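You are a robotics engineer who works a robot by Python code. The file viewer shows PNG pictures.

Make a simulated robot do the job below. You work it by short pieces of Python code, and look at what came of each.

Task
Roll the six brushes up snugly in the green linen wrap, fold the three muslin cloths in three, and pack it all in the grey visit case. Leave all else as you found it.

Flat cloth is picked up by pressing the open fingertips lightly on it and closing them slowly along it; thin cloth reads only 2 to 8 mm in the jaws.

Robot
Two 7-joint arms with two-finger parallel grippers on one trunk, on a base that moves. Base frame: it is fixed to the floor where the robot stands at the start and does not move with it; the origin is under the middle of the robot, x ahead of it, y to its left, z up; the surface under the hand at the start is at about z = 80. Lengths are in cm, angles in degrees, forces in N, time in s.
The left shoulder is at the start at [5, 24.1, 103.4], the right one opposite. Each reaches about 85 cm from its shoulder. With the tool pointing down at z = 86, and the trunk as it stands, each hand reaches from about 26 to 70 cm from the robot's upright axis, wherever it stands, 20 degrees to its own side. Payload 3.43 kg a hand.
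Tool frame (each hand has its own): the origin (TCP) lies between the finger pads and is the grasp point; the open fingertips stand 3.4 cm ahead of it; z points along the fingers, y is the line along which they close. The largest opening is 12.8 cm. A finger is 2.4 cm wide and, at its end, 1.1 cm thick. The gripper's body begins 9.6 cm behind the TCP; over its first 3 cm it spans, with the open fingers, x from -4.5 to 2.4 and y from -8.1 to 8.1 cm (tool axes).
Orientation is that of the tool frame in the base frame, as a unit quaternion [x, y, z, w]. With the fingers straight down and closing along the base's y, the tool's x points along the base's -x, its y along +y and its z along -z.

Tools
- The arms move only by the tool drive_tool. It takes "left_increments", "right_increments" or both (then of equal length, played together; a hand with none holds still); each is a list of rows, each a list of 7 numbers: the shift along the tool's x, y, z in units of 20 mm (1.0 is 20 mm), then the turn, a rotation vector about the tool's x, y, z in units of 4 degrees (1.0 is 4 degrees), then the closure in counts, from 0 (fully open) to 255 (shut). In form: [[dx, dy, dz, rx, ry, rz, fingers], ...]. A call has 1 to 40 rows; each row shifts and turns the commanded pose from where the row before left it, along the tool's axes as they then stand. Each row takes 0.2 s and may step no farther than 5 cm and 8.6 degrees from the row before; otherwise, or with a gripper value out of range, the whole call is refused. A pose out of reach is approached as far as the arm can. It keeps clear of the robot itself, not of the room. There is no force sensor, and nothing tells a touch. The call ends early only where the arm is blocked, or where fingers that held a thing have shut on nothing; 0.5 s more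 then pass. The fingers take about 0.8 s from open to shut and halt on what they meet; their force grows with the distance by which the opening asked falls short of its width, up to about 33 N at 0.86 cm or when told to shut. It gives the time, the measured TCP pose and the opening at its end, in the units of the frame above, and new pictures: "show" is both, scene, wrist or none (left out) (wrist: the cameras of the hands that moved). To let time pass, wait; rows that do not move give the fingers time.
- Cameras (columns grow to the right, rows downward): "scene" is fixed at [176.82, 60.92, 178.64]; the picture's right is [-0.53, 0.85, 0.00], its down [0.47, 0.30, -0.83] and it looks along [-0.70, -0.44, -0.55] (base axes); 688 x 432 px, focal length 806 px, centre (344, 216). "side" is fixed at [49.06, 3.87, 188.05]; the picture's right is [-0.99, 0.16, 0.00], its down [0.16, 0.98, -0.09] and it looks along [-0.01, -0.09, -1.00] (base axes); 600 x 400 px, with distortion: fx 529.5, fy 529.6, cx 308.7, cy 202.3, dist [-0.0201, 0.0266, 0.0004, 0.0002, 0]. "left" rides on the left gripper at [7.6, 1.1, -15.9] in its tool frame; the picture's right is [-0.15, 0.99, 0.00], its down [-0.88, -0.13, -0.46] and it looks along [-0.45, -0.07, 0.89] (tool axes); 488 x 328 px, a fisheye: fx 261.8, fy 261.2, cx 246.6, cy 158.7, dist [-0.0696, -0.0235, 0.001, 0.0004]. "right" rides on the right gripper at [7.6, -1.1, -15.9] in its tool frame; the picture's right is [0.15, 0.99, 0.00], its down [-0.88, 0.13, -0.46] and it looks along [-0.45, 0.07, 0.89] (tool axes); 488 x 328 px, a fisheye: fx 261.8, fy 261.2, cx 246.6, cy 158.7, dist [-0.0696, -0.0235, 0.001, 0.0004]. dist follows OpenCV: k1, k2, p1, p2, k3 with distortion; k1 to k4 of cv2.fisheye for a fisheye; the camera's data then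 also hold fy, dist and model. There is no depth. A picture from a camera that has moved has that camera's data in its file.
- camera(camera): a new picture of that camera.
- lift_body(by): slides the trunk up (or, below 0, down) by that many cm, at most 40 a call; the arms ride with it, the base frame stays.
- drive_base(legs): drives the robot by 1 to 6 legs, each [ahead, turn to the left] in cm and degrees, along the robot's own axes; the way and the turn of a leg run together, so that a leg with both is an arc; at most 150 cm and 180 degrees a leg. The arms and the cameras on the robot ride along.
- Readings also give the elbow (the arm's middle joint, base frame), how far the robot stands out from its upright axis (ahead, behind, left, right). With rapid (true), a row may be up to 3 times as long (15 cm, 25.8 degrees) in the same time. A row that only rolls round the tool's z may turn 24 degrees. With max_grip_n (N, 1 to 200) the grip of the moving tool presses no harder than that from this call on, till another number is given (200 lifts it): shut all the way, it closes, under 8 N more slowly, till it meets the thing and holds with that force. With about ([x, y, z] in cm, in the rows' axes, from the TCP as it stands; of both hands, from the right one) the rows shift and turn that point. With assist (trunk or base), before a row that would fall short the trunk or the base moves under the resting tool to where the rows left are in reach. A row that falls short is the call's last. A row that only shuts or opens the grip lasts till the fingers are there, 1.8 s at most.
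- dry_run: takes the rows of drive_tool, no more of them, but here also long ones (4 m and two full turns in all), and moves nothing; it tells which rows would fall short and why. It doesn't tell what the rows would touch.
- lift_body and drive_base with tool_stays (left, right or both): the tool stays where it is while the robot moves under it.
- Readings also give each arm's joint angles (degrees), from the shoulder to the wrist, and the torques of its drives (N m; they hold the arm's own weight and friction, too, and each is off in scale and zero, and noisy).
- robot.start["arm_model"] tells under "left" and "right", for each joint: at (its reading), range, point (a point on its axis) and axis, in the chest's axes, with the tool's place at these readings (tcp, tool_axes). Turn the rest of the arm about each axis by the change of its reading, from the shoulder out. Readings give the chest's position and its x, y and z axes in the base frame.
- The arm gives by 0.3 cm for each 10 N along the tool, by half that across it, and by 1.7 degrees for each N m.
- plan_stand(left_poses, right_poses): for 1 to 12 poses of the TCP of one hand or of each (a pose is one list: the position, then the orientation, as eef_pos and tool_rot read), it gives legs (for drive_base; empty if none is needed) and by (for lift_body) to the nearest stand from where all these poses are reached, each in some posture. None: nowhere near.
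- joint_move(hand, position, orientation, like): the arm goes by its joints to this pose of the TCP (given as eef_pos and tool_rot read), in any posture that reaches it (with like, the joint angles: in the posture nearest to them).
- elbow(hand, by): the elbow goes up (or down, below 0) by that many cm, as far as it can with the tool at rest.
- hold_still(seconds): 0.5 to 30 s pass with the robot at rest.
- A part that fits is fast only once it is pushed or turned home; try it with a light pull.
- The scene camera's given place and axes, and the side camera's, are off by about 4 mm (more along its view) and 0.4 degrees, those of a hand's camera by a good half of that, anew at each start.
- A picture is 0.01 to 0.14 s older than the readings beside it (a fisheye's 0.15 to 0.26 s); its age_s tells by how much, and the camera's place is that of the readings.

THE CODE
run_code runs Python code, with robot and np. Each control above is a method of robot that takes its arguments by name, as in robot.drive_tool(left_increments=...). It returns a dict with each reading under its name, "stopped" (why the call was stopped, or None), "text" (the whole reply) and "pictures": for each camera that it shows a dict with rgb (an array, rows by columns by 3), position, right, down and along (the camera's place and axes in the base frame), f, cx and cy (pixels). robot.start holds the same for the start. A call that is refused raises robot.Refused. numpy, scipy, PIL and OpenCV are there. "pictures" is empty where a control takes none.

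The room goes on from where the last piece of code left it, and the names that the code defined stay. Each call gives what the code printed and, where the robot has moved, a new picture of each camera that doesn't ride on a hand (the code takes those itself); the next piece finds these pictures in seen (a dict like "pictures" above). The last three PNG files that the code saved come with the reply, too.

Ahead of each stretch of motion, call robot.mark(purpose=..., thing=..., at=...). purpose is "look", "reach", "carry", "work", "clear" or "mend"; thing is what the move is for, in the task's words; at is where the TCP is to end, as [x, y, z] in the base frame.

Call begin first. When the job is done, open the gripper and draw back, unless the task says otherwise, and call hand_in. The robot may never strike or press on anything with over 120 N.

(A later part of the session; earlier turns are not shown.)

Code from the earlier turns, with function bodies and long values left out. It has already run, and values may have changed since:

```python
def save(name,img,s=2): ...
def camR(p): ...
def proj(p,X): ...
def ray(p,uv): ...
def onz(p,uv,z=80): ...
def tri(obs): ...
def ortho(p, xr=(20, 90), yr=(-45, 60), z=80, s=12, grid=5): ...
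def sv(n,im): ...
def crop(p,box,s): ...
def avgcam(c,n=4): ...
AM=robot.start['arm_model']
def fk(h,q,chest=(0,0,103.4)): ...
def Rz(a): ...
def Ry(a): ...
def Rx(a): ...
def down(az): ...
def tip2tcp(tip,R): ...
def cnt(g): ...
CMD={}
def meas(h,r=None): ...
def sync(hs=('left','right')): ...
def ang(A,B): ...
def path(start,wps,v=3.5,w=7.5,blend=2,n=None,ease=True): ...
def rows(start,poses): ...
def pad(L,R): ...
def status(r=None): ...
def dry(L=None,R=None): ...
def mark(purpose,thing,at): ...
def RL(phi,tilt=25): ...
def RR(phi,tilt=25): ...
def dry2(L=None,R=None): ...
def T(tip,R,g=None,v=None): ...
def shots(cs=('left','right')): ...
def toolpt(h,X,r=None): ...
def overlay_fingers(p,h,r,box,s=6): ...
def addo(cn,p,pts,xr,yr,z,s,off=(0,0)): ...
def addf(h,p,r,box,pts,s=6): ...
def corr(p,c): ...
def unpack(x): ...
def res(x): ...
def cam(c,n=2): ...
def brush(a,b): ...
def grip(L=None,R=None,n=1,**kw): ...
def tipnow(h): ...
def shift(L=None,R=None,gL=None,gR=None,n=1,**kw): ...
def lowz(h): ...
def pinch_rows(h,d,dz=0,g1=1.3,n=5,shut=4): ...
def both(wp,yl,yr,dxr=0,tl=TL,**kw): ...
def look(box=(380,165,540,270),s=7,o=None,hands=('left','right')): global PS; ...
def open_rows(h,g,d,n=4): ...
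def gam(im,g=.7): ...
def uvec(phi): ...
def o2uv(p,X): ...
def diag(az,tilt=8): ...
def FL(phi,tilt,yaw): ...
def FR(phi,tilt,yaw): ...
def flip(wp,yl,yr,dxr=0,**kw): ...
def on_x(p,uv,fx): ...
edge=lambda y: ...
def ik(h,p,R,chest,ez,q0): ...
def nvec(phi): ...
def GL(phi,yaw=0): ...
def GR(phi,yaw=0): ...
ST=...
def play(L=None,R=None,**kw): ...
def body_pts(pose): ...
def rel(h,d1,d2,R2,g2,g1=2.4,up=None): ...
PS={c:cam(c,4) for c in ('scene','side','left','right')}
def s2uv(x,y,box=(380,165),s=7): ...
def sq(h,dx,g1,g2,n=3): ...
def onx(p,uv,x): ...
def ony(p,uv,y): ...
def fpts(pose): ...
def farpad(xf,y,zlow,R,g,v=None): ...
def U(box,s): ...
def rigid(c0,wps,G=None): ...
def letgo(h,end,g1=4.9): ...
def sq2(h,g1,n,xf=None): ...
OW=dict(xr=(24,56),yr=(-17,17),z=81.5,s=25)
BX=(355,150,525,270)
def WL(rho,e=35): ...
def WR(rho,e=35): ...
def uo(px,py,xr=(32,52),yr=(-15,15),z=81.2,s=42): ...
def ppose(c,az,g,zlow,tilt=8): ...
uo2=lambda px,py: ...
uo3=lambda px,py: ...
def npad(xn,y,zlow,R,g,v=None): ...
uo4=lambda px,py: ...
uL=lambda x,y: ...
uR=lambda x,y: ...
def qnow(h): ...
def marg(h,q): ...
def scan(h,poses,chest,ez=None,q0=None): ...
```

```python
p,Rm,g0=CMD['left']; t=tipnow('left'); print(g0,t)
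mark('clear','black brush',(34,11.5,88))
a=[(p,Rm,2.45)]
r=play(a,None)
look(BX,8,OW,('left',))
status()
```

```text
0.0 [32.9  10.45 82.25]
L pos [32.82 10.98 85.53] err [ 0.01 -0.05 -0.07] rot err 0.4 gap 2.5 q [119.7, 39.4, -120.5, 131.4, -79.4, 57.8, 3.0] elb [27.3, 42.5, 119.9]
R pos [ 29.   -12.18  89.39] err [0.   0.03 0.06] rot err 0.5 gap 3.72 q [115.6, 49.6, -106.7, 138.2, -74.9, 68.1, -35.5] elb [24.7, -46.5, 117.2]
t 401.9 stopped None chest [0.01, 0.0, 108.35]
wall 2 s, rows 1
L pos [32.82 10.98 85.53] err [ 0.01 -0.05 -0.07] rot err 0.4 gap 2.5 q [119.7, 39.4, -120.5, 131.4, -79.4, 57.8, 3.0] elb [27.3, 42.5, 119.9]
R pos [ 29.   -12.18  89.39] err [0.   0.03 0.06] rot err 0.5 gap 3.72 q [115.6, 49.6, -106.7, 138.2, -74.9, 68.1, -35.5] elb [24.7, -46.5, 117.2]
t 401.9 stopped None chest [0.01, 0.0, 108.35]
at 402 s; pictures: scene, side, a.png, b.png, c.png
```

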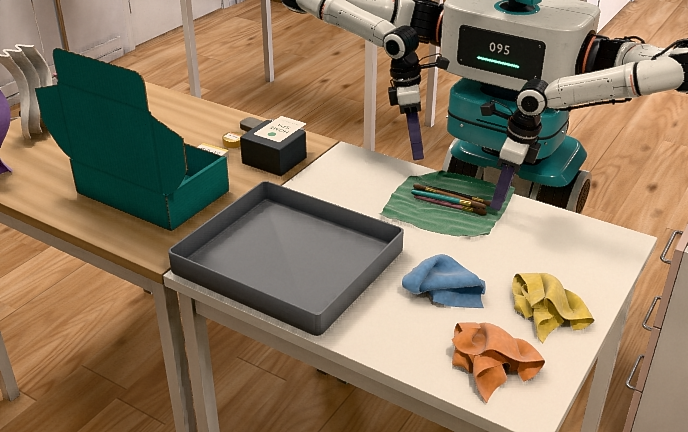

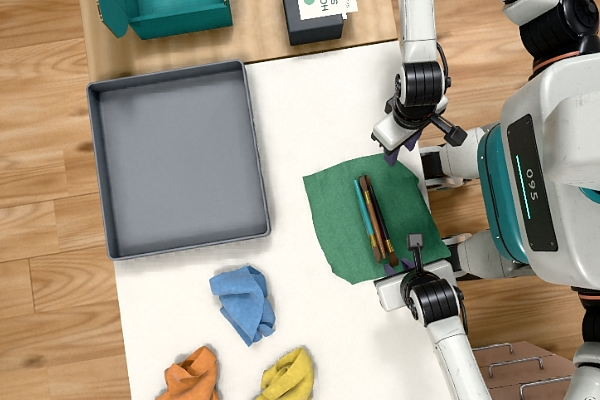

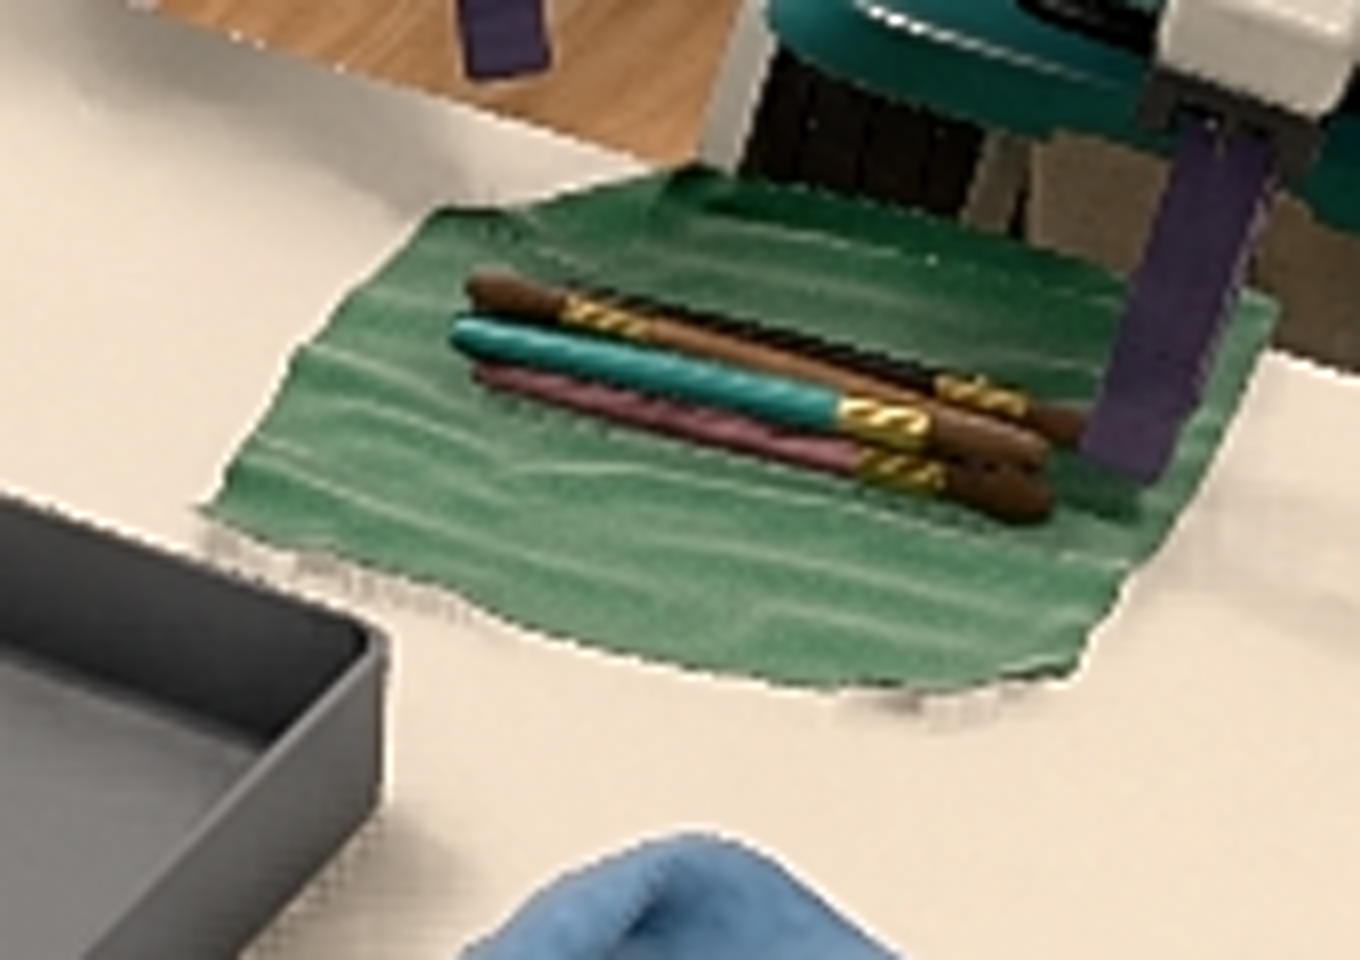

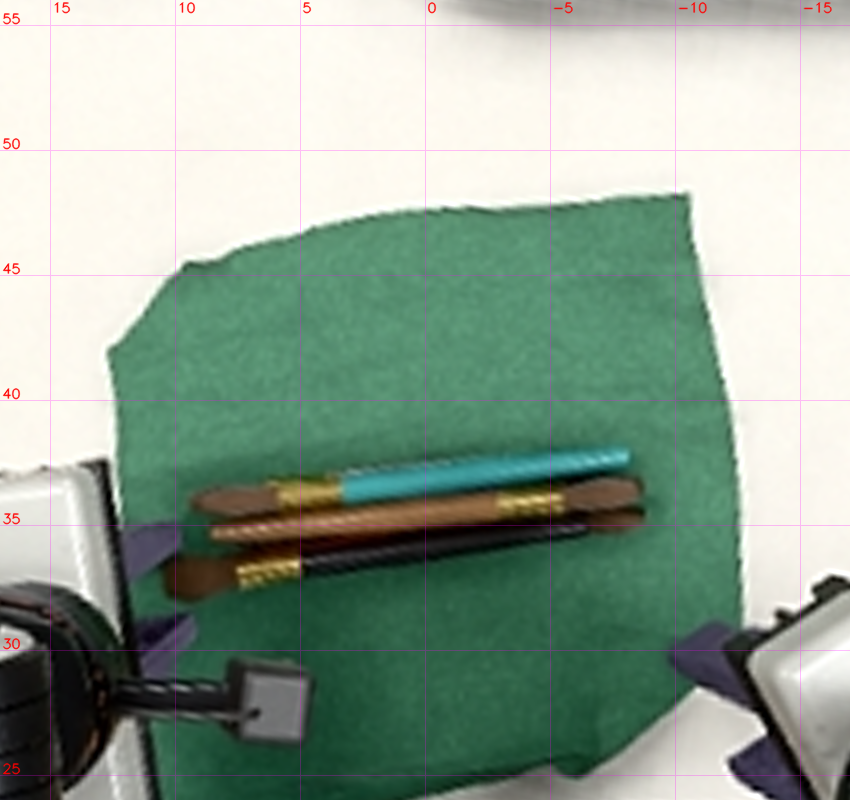

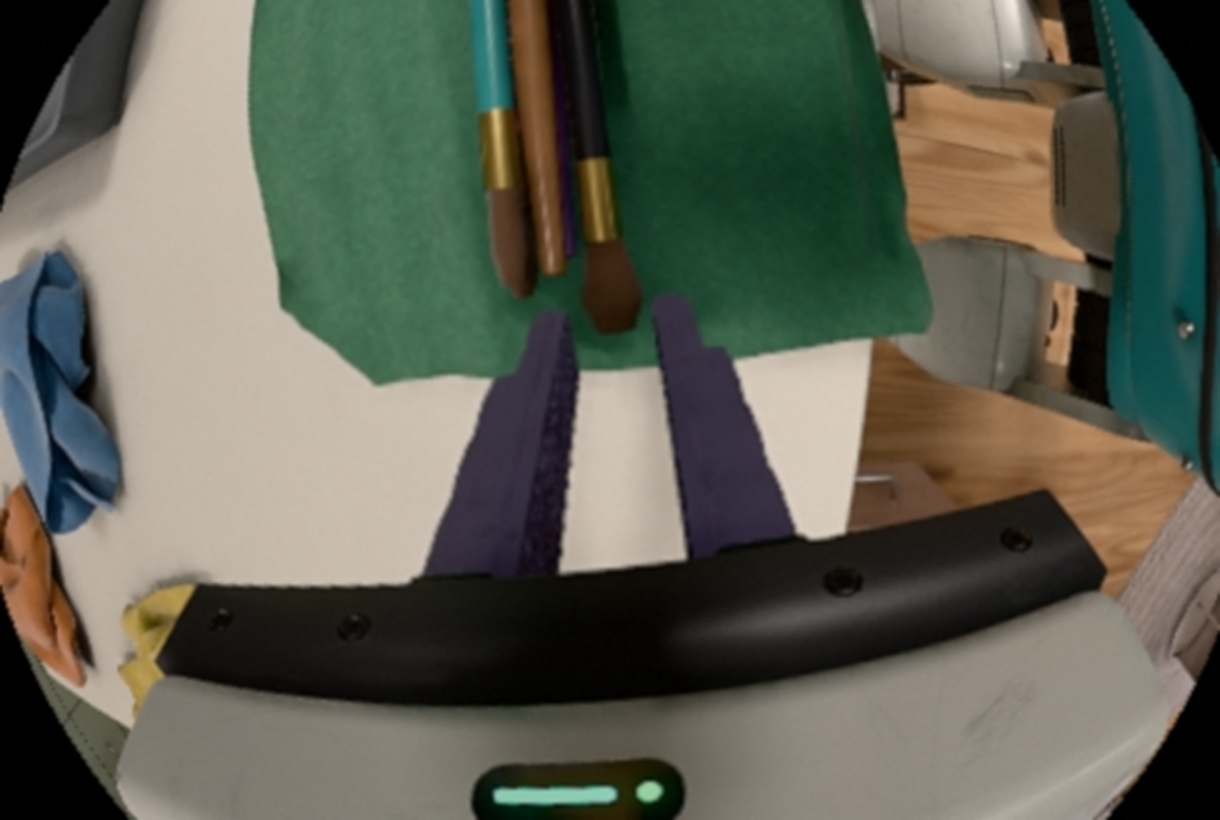

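```python
def low(tip,R,g,zlow,v=None):
    p=tip2tcp((tip[0],tip[1],80),R); p=p+[0,0,zlow-fpts((p,R,g))[:,2].min()]
    return (p,R,g)+((v,) if v else ())
RL0=Rz(7.3)@FL(0,11,0); RR0=Rz(7.3)@FR(0,11,0)
pl=low((41.0,8.3),RL0,2.5,79.93); pr=low((43.2,-8.5),RR0,2.5,79.93)
L=path(CMD['left'],[T((32.9,11.2,85),CMD['left'][1],2.5,2.0),T((40.5,9,85.2),RL0,2.5),low((41,8.3),RL0,2.5,81.2),pl+(0.7,)],blend=1.5)
R=path(CMD['right'],[T((41,-10,85.5),RR0,2.5),low((43.2,-8.5),RR0,2.5,81.2),pr+(0.7,)],n=len(L),blend=1.5)
r=dry(L,R)
if 'every row' in r['text']:
    mark('reach','green linen wrap',pl[0]); play(L,R)
    c0=np.array([35.5,0,80.]); 
    a,b=rigid(c0,[((35.5+3.5*f,0,80),Rz(-7.3*f)) for f in (0.08,0.22,0.4,0.6,0.78,0.92,1)])
    mark('carry','green linen wrap',a[-1][0]); play(a,b)
    look(BX,8,OW,('left','right'))
```

```text
9 rows; every row is in reach
L pos [40.94  8.87 83.69] err [ 0.02 -0.07  0.19] rot err 0.4 gap 2.48 q [112.2, 32.9, -119.4, 113.1, -76.6, 56.9, -10.5] elb [30.3, 39.5, 117.8]
R pos [43.3  -9.06 83.64] err [0.02 0.08 0.14] rot err 0.7 gap 2.42 q [104.8, 33.1, -111.7, 104.2, -74.3, 64.9, -32.4] elb [31.3, -39.5, 114.7]
t 403.9 stopped None chest [-0.08, -0.0, 108.5]
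wall 4 s, rows 9
L pos [45.5   8.1  83.69] err [-0.01 -0.08  0.19] rot err 0.2 gap 2.48 q [107.7, 29.3, -115.9, 100.2, -71.8, 61.0, -26.8] elb [31.9, 37.7, 116.1]
R pos [45.51 -9.86 83.64] err [-0.05  0.2   0.14] rot err 0.5 gap 2.39 q [104.6, 33.2, -112.0, 100.8, -74.3, 64.7, -28.2] elb [31.3, -39.6, 114.5]
t 405.8 stopped None chest [-0.09, 0.01, 108.47]
wall 12 s, rows 7
at 406 s; pictures: scene, side, a.png, b.png, c.png
```

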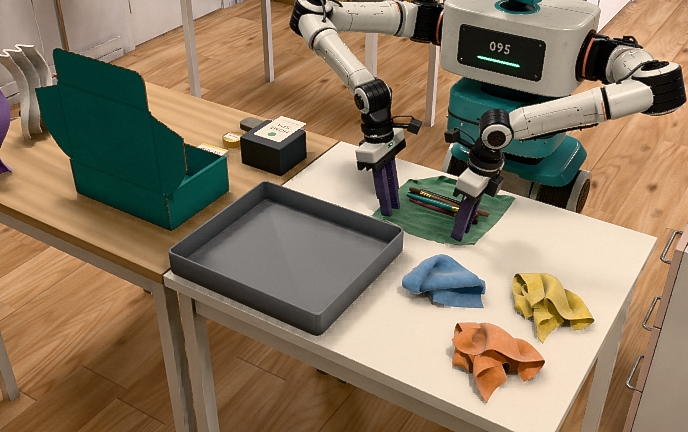

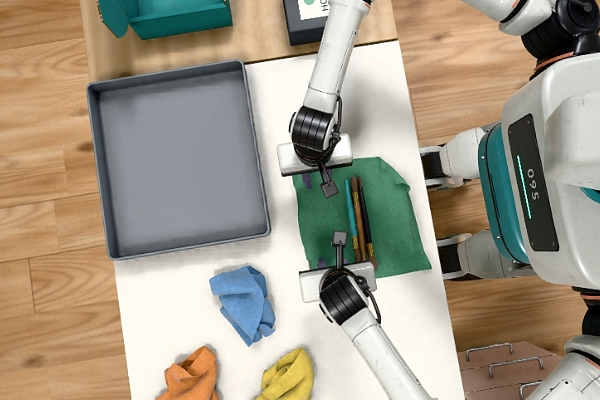

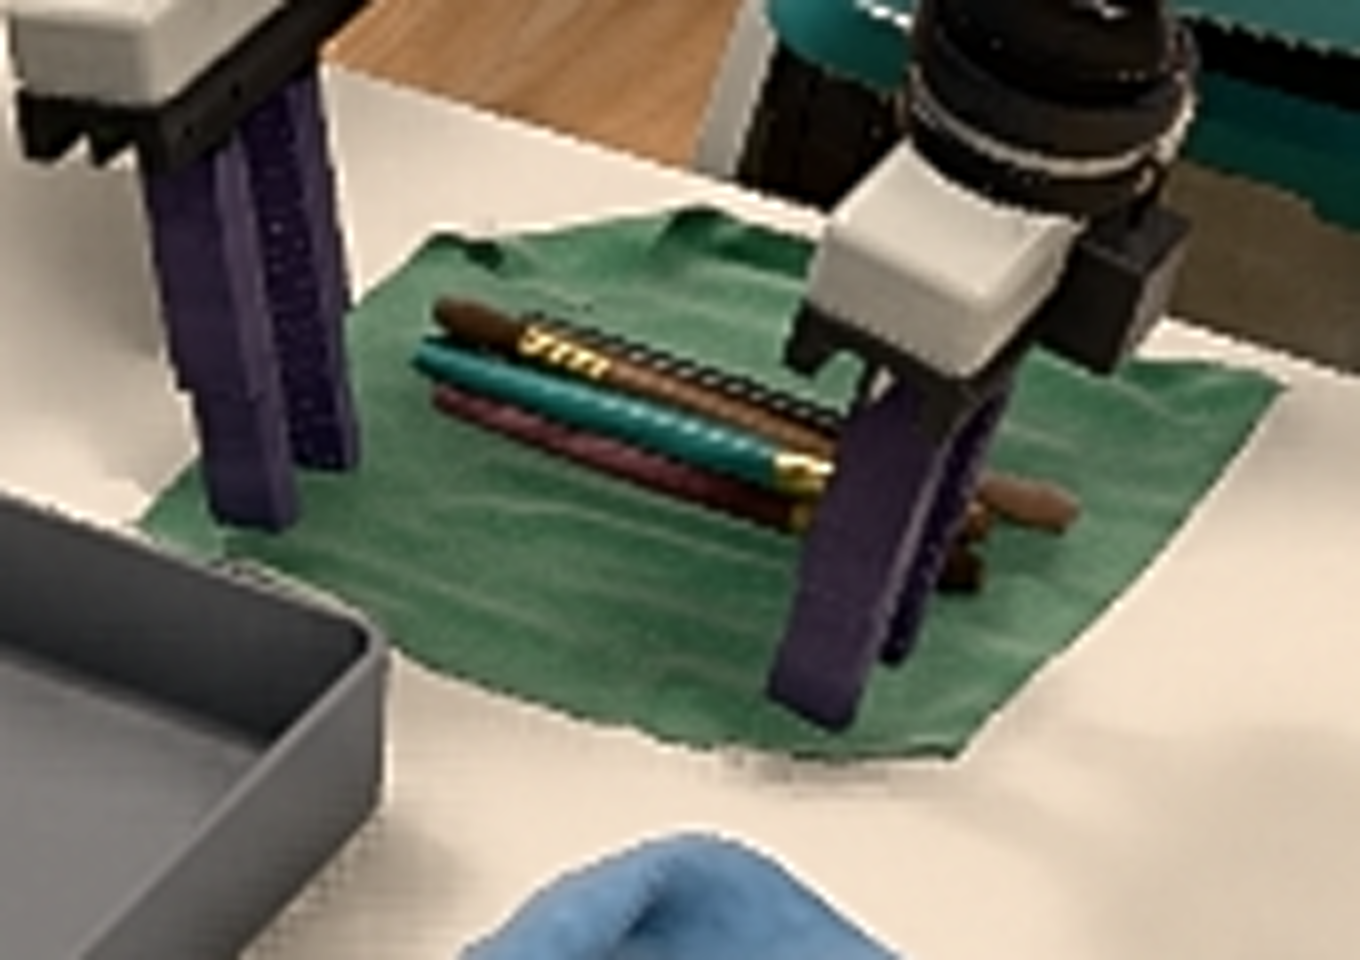

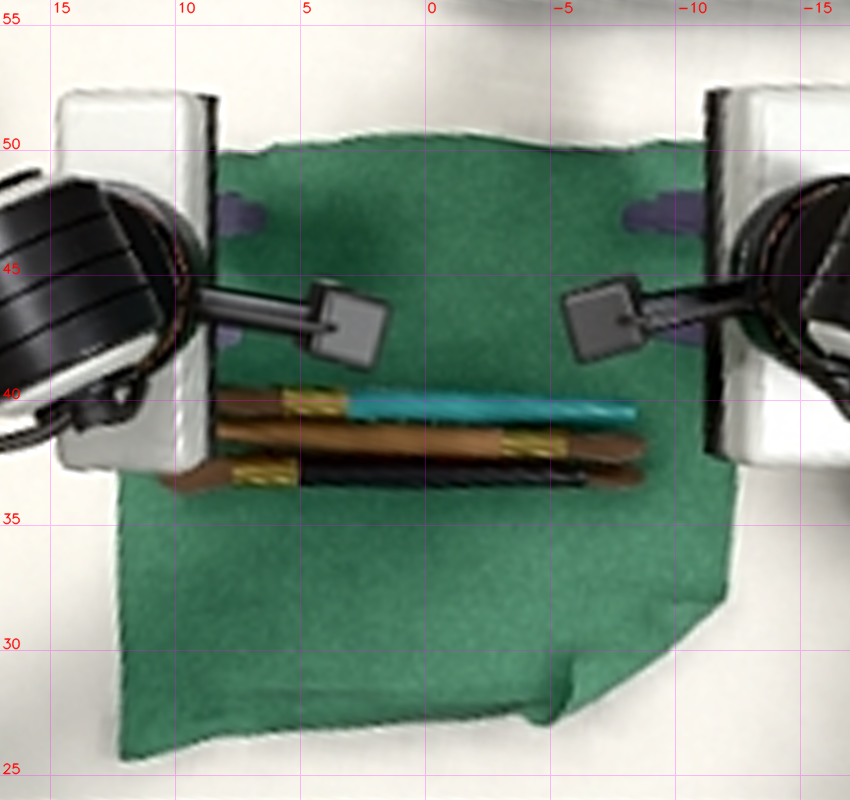

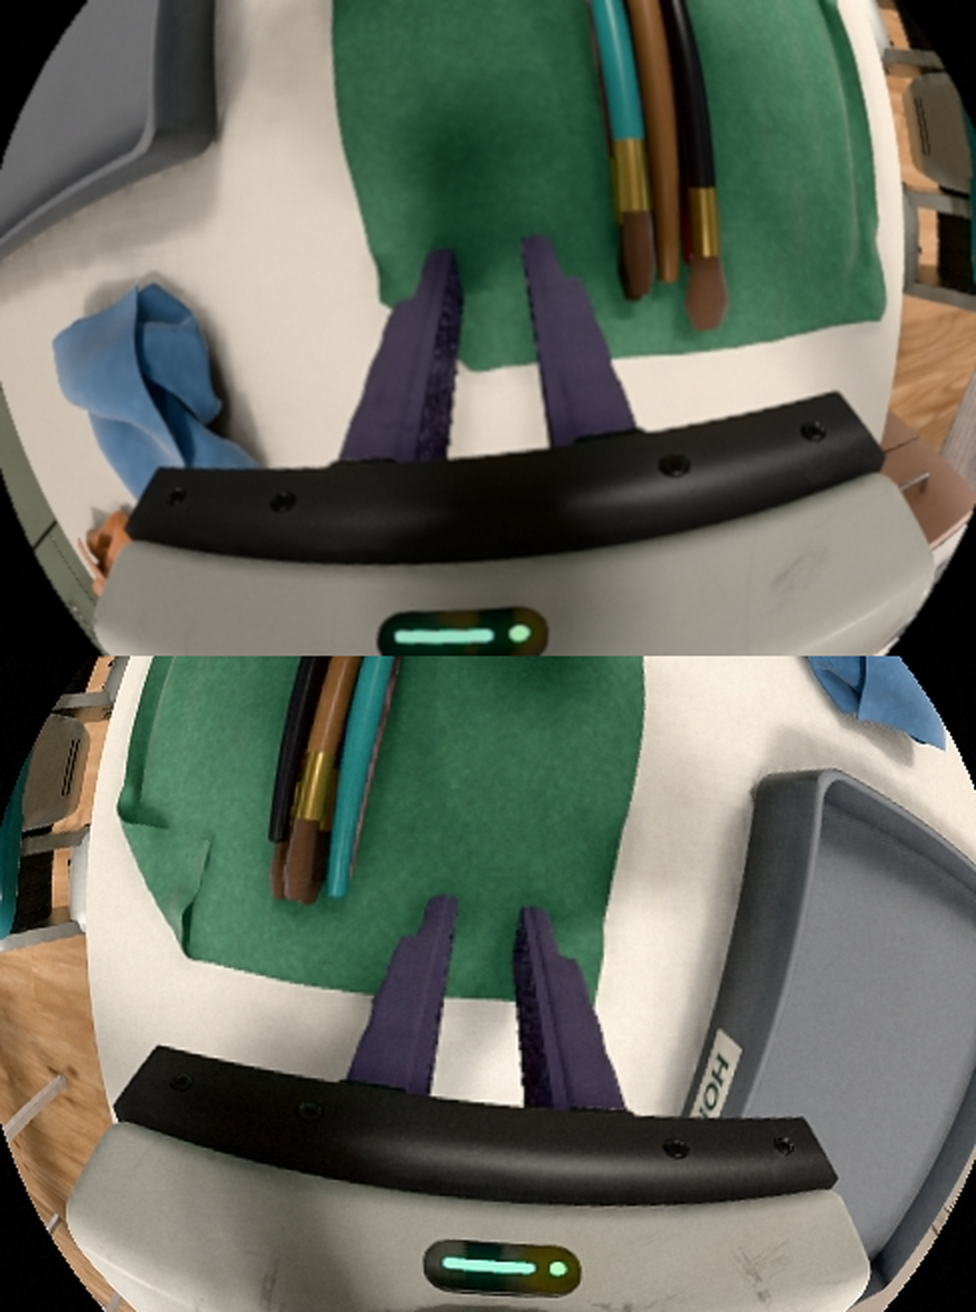

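```python
sv('a.png',gam(crop(PS['right'],(40,0,160,170),8)))
sv('b.png',gam(crop(PS['left'],(350,0,470,180),7)))
sv('c.png',gam(ortho(PS['side'],xr=(23,38),yr=(-14,14),z=80.6,s=45)))
```

```text
at 406 s; pictures: a.png, b.png, c.png
```

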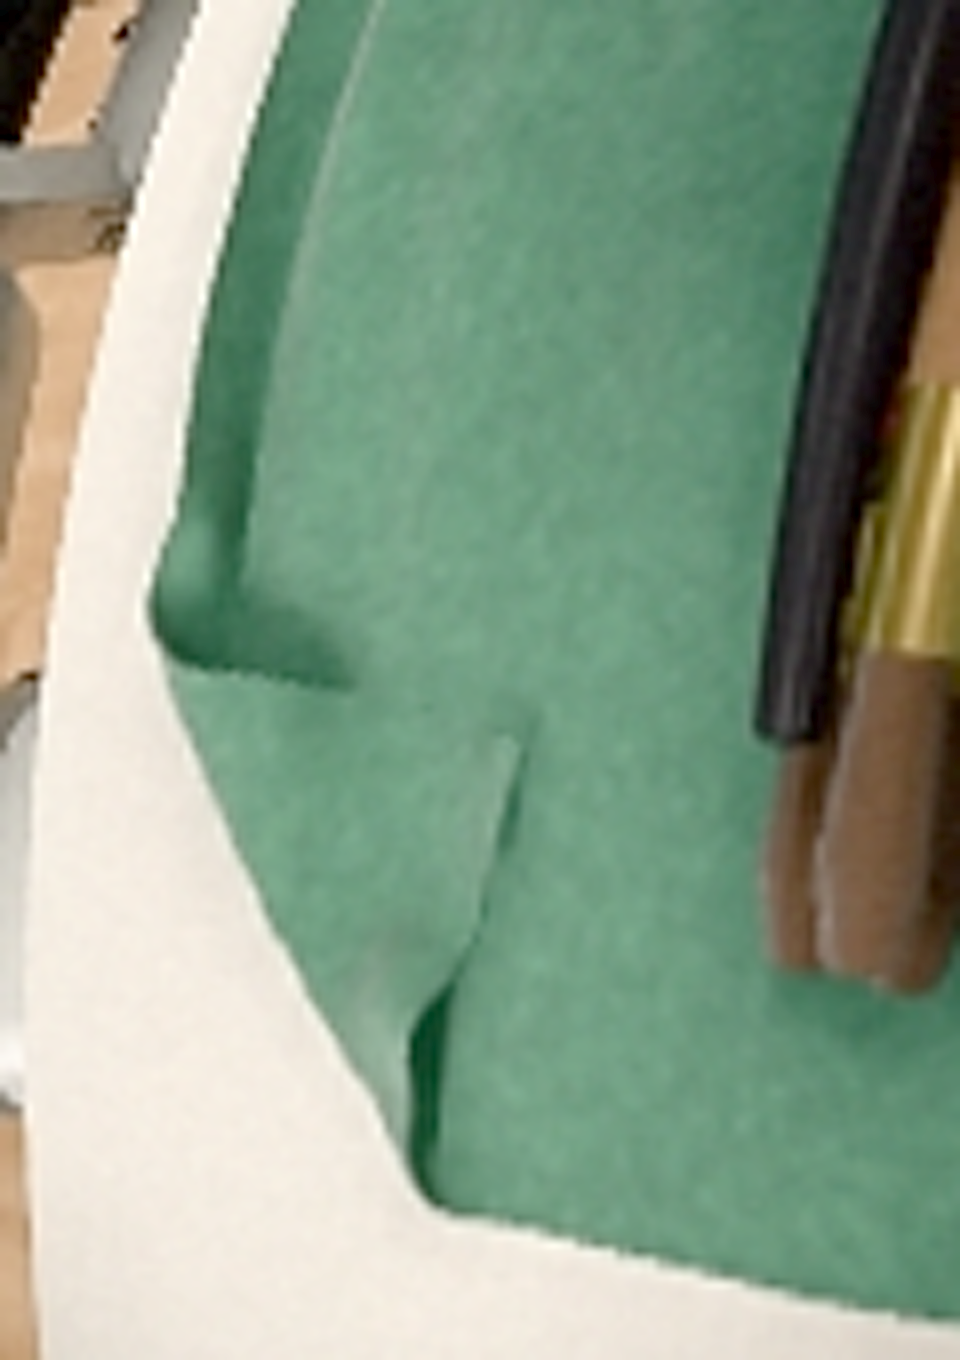

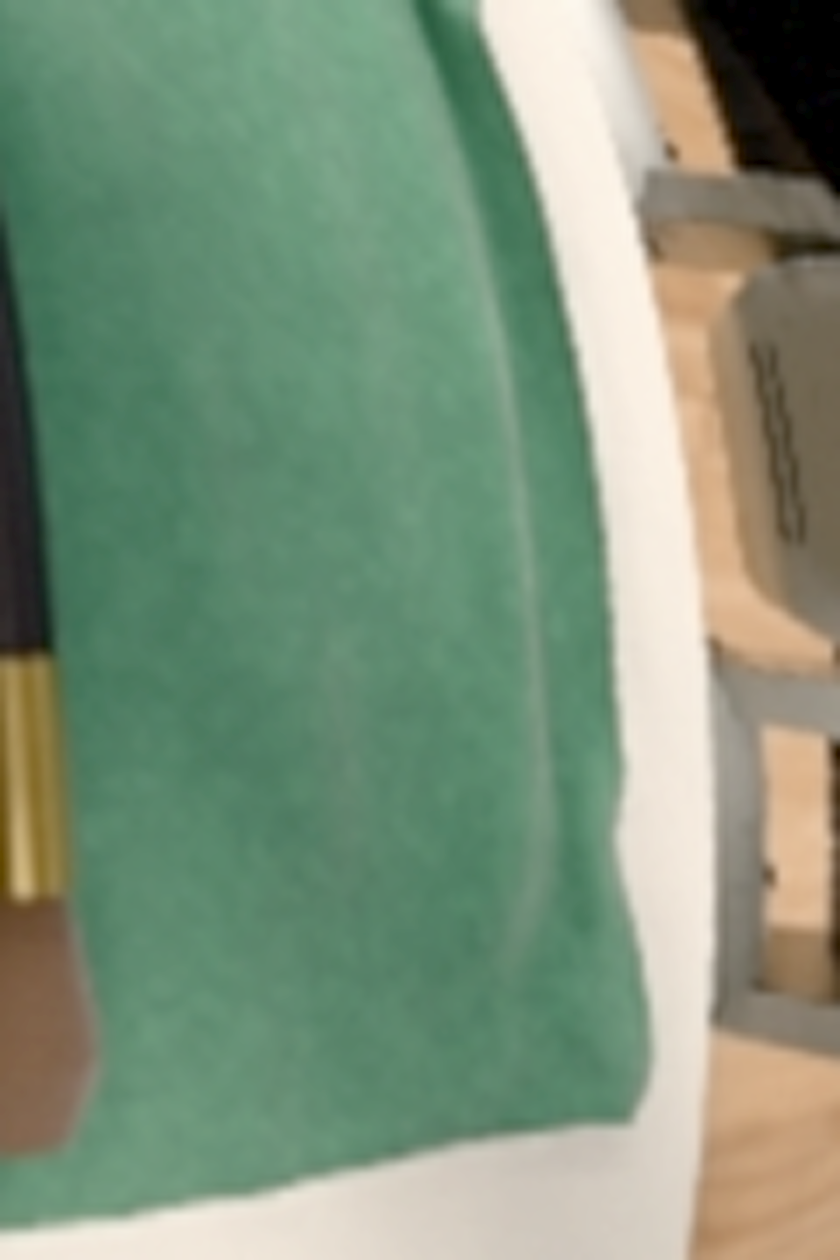

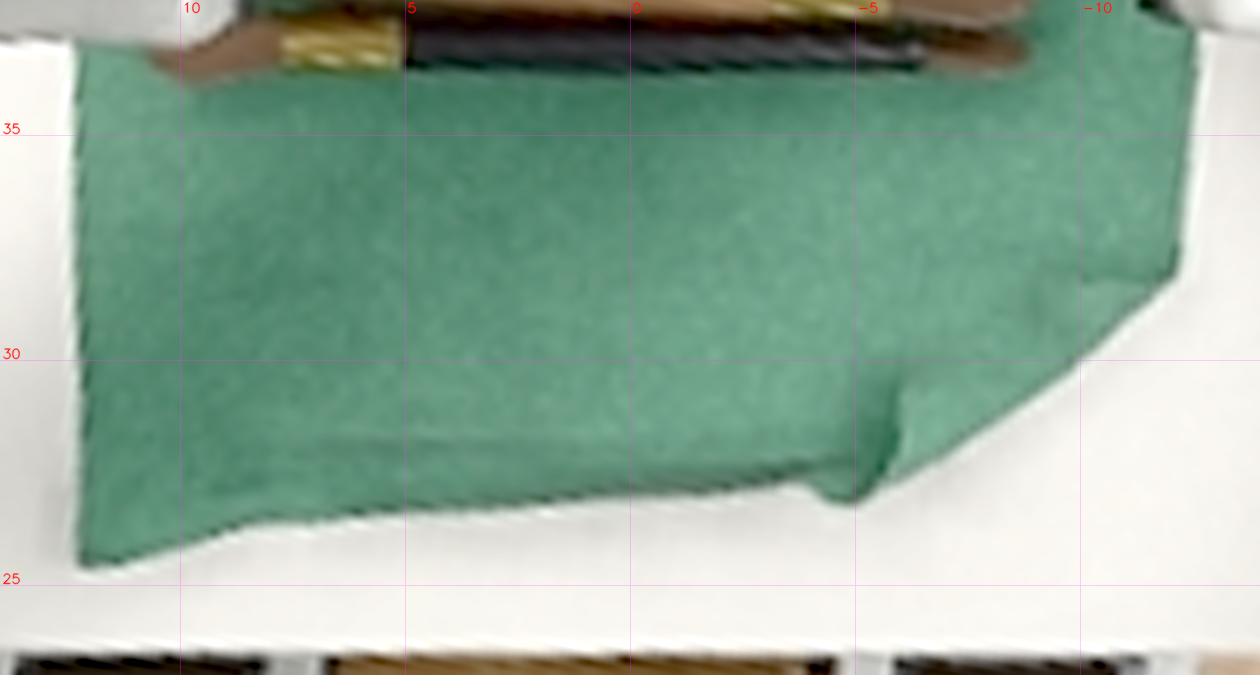

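```python
RL=FL(2,25,0); RR=FR(2,25,0)
tl,tr=tipnow('left'),tipnow('right')
L=path(CMD['left'],[T(tl+[0,0,2.5],CMD['left'][1],2.5,2.0),T((41,7,86),FL(2,16,0),2.5),T((32,5,86),RL,2.5),farpad(28.3,4.5,82.2,RL,2.5,2.0)],blend=1.5)
R=path(CMD['right'],[T(tr+[0,0,2.5],CMD['right'][1],2.5,2.0),T((41,-7.5,86),FR(2,16,0),2.5),T((32,-4,86),RR,2.5),farpad(28.3,-3.5,82.2,RR,2.5,2.0)],n=len(L),blend=1.5)
r=dry(L+[farpad(28.3,4.5,80.1,RL,2.5)],R+[farpad(28.3,-3.5,80.1,RR,2.5)])
if 'every row' in r['text']:
    mark('reach','green linen wrap',L[-1][0]); play(L,R)
    look(BX,8,dict(xr=(22,46),yr=(-17,17),z=81,s=30),('left','right'))
```

```text
11 rows; every row is in reach
L pos [27.12  5.81 85.8 ] err [-0.04 -0.13 -0.07] rot err 0.3 gap 2.5 q [114.2, 43.2, -117.5, 140.6, -85.8, 45.2, 2.7] elb [27.1, 44.0, 117.3]
R pos [27.09 -4.92 85.88] err [-0.07  0.02  0.01] rot err 0.6 gap 2.42 q [109.3, 42.6, -112.3, 139.4, -86.2, 48.5, 3.5] elb [28.0, -43.8, 115.6]
t 408.2 stopped None chest [0.0, -0.0, 108.41]
wall 7 s, rows 10
at 408 s; pictures: scene, side, a.png, b.png, c.png
```

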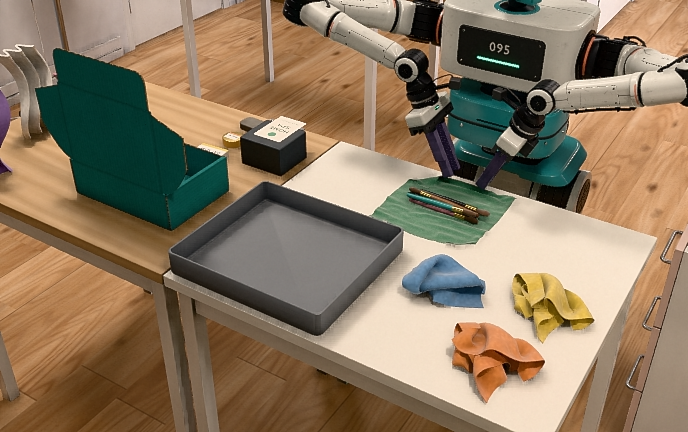

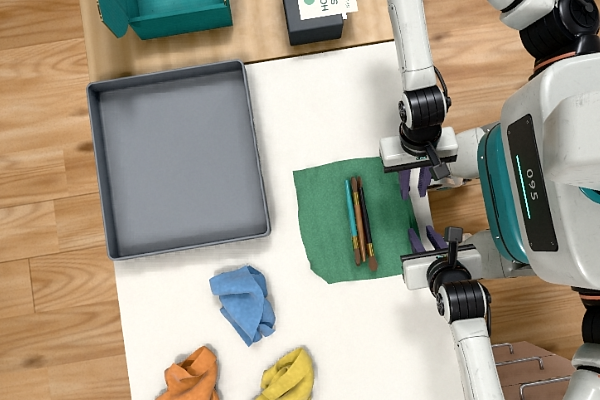

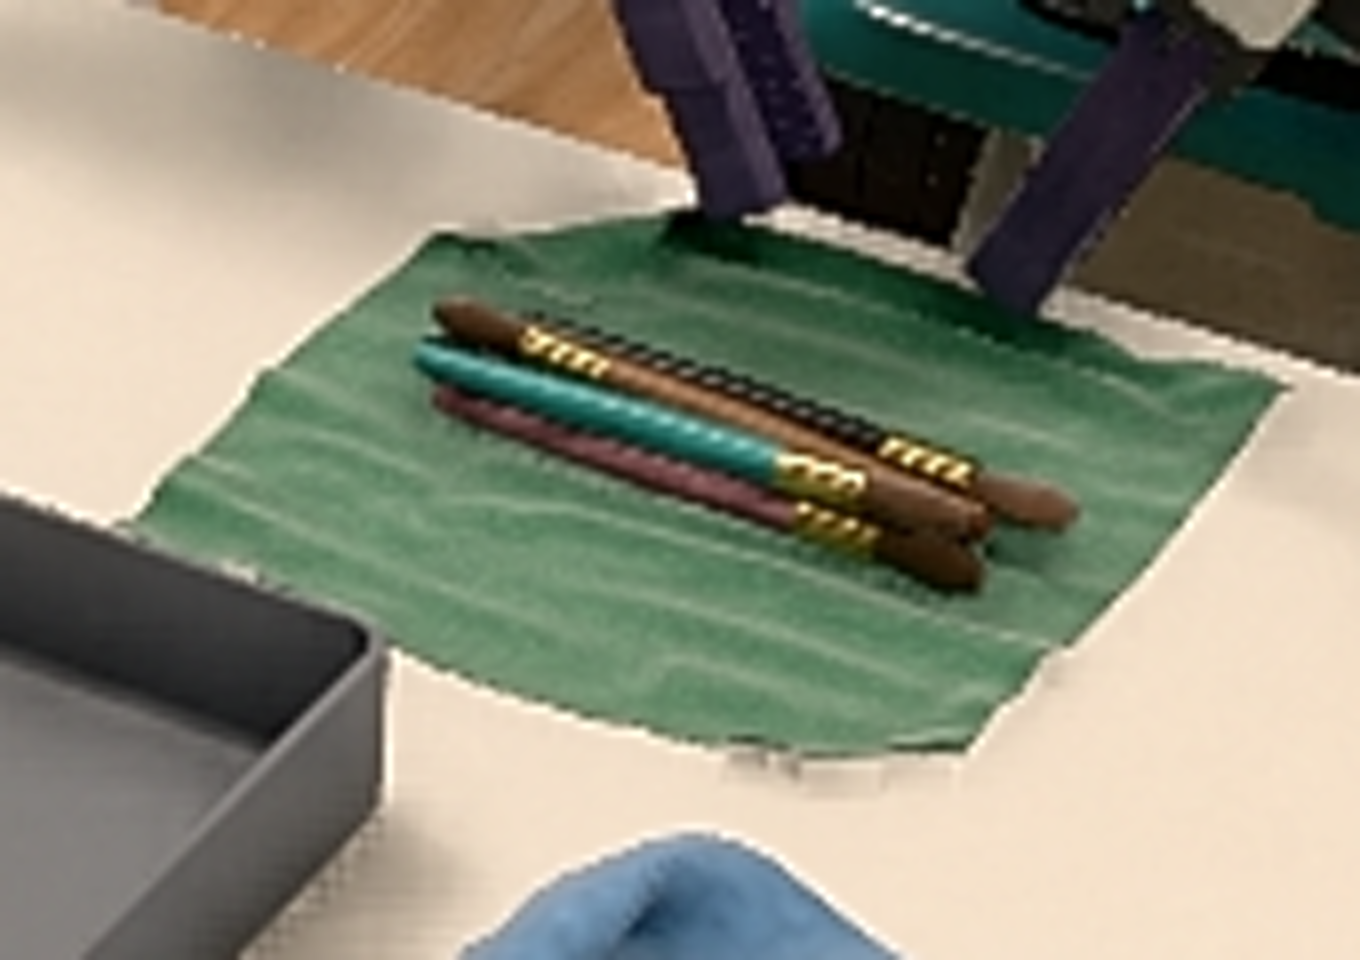

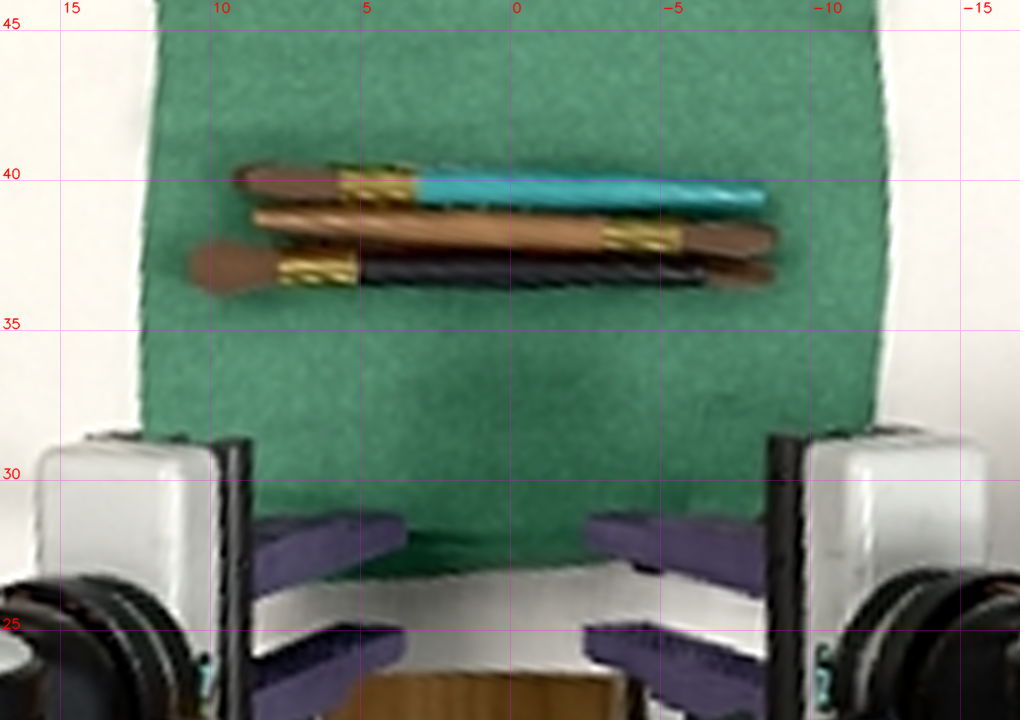

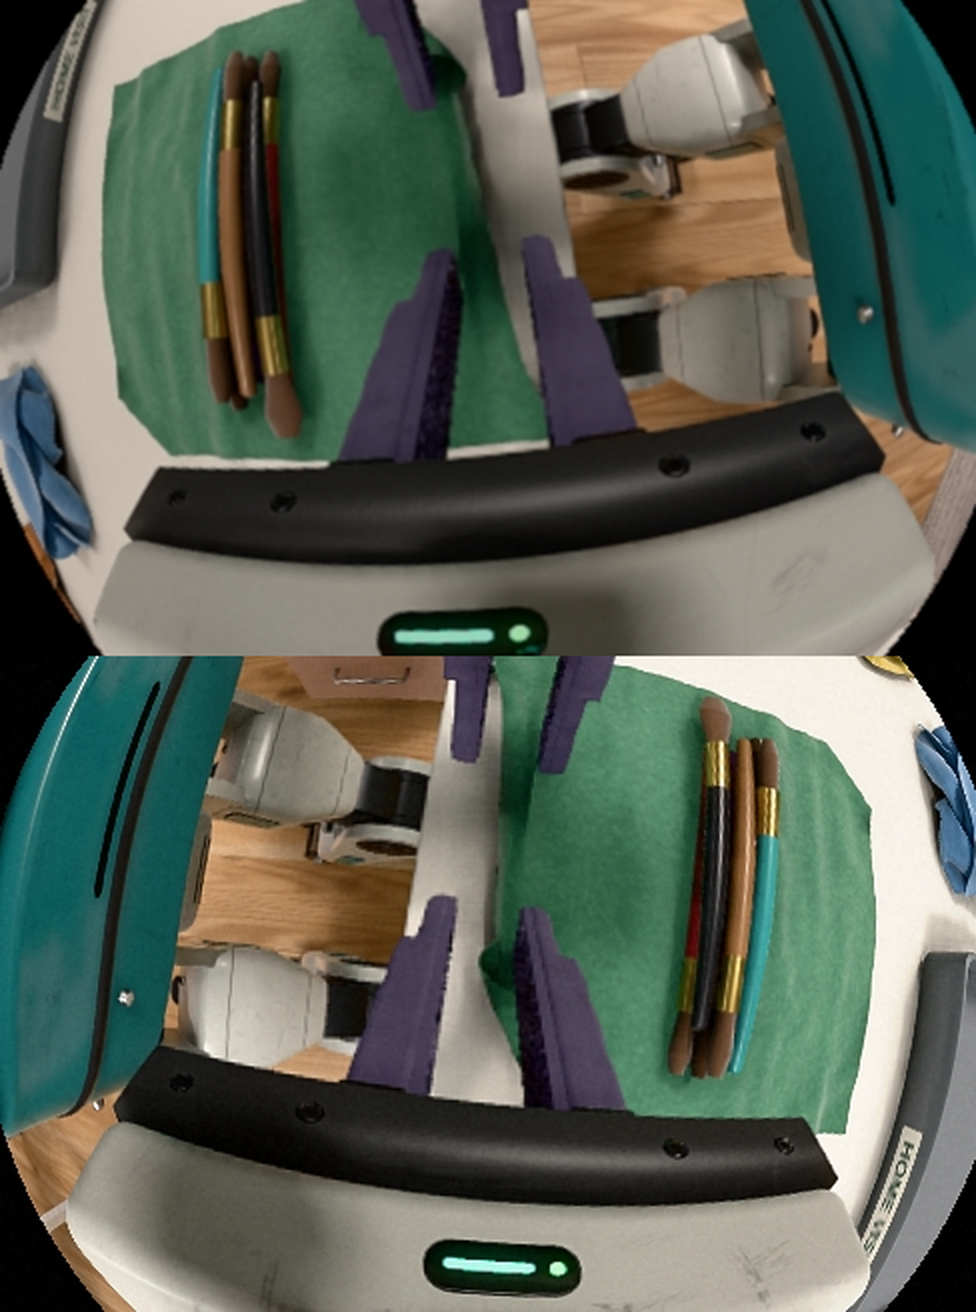

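```python
mark('reach','green linen wrap',(28,4.8,83.7))
def seq(h,y,Rm):
    a=path(CMD[h],[farpad(28.35,y,80.1,Rm,2.5,0.9)],blend=1)
    p=a[-1][0]
    return a+[(p+[.22,0,0],Rm,2.0),(p+[.5,0,0],Rm,1.35),(p+[.7,0,0],Rm,0),(p+[.8,0,0],Rm,0),(p+[.8,0,0],Rm,0),(p+[.8,0,0],Rm,0)]
L=seq('left',4.7,RL); R=seq('right',-3.3,RR)
play(L,R)
look(BX,8,dict(xr=(22,46),yr=(-17,17),z=81,s=30),('left','right'))
```

```text
L pos [27.98  6.07 83.72] err [-0.03 -0.07 -0.05] rot err 0.2 gap 0.17 q [111.8, 42.6, -120.8, 138.7, -89.5, 42.9, 1.5] elb [27.7, 43.8, 116.5]
R pos [27.98 -4.68 83.77] err [-0.03  0.06  0.  ] rot err 0.7 gap 0.17 q [106.8, 41.0, -115.2, 137.1, -90.1, 46.3, 3.2] elb [28.8, -43.1, 114.8]
t 410.2 stopped None chest [-0.0, -0.0, 108.52]
wall 12 s, rows 10
at 410 s; pictures: scene, side, a.png, b.png, c.png
```

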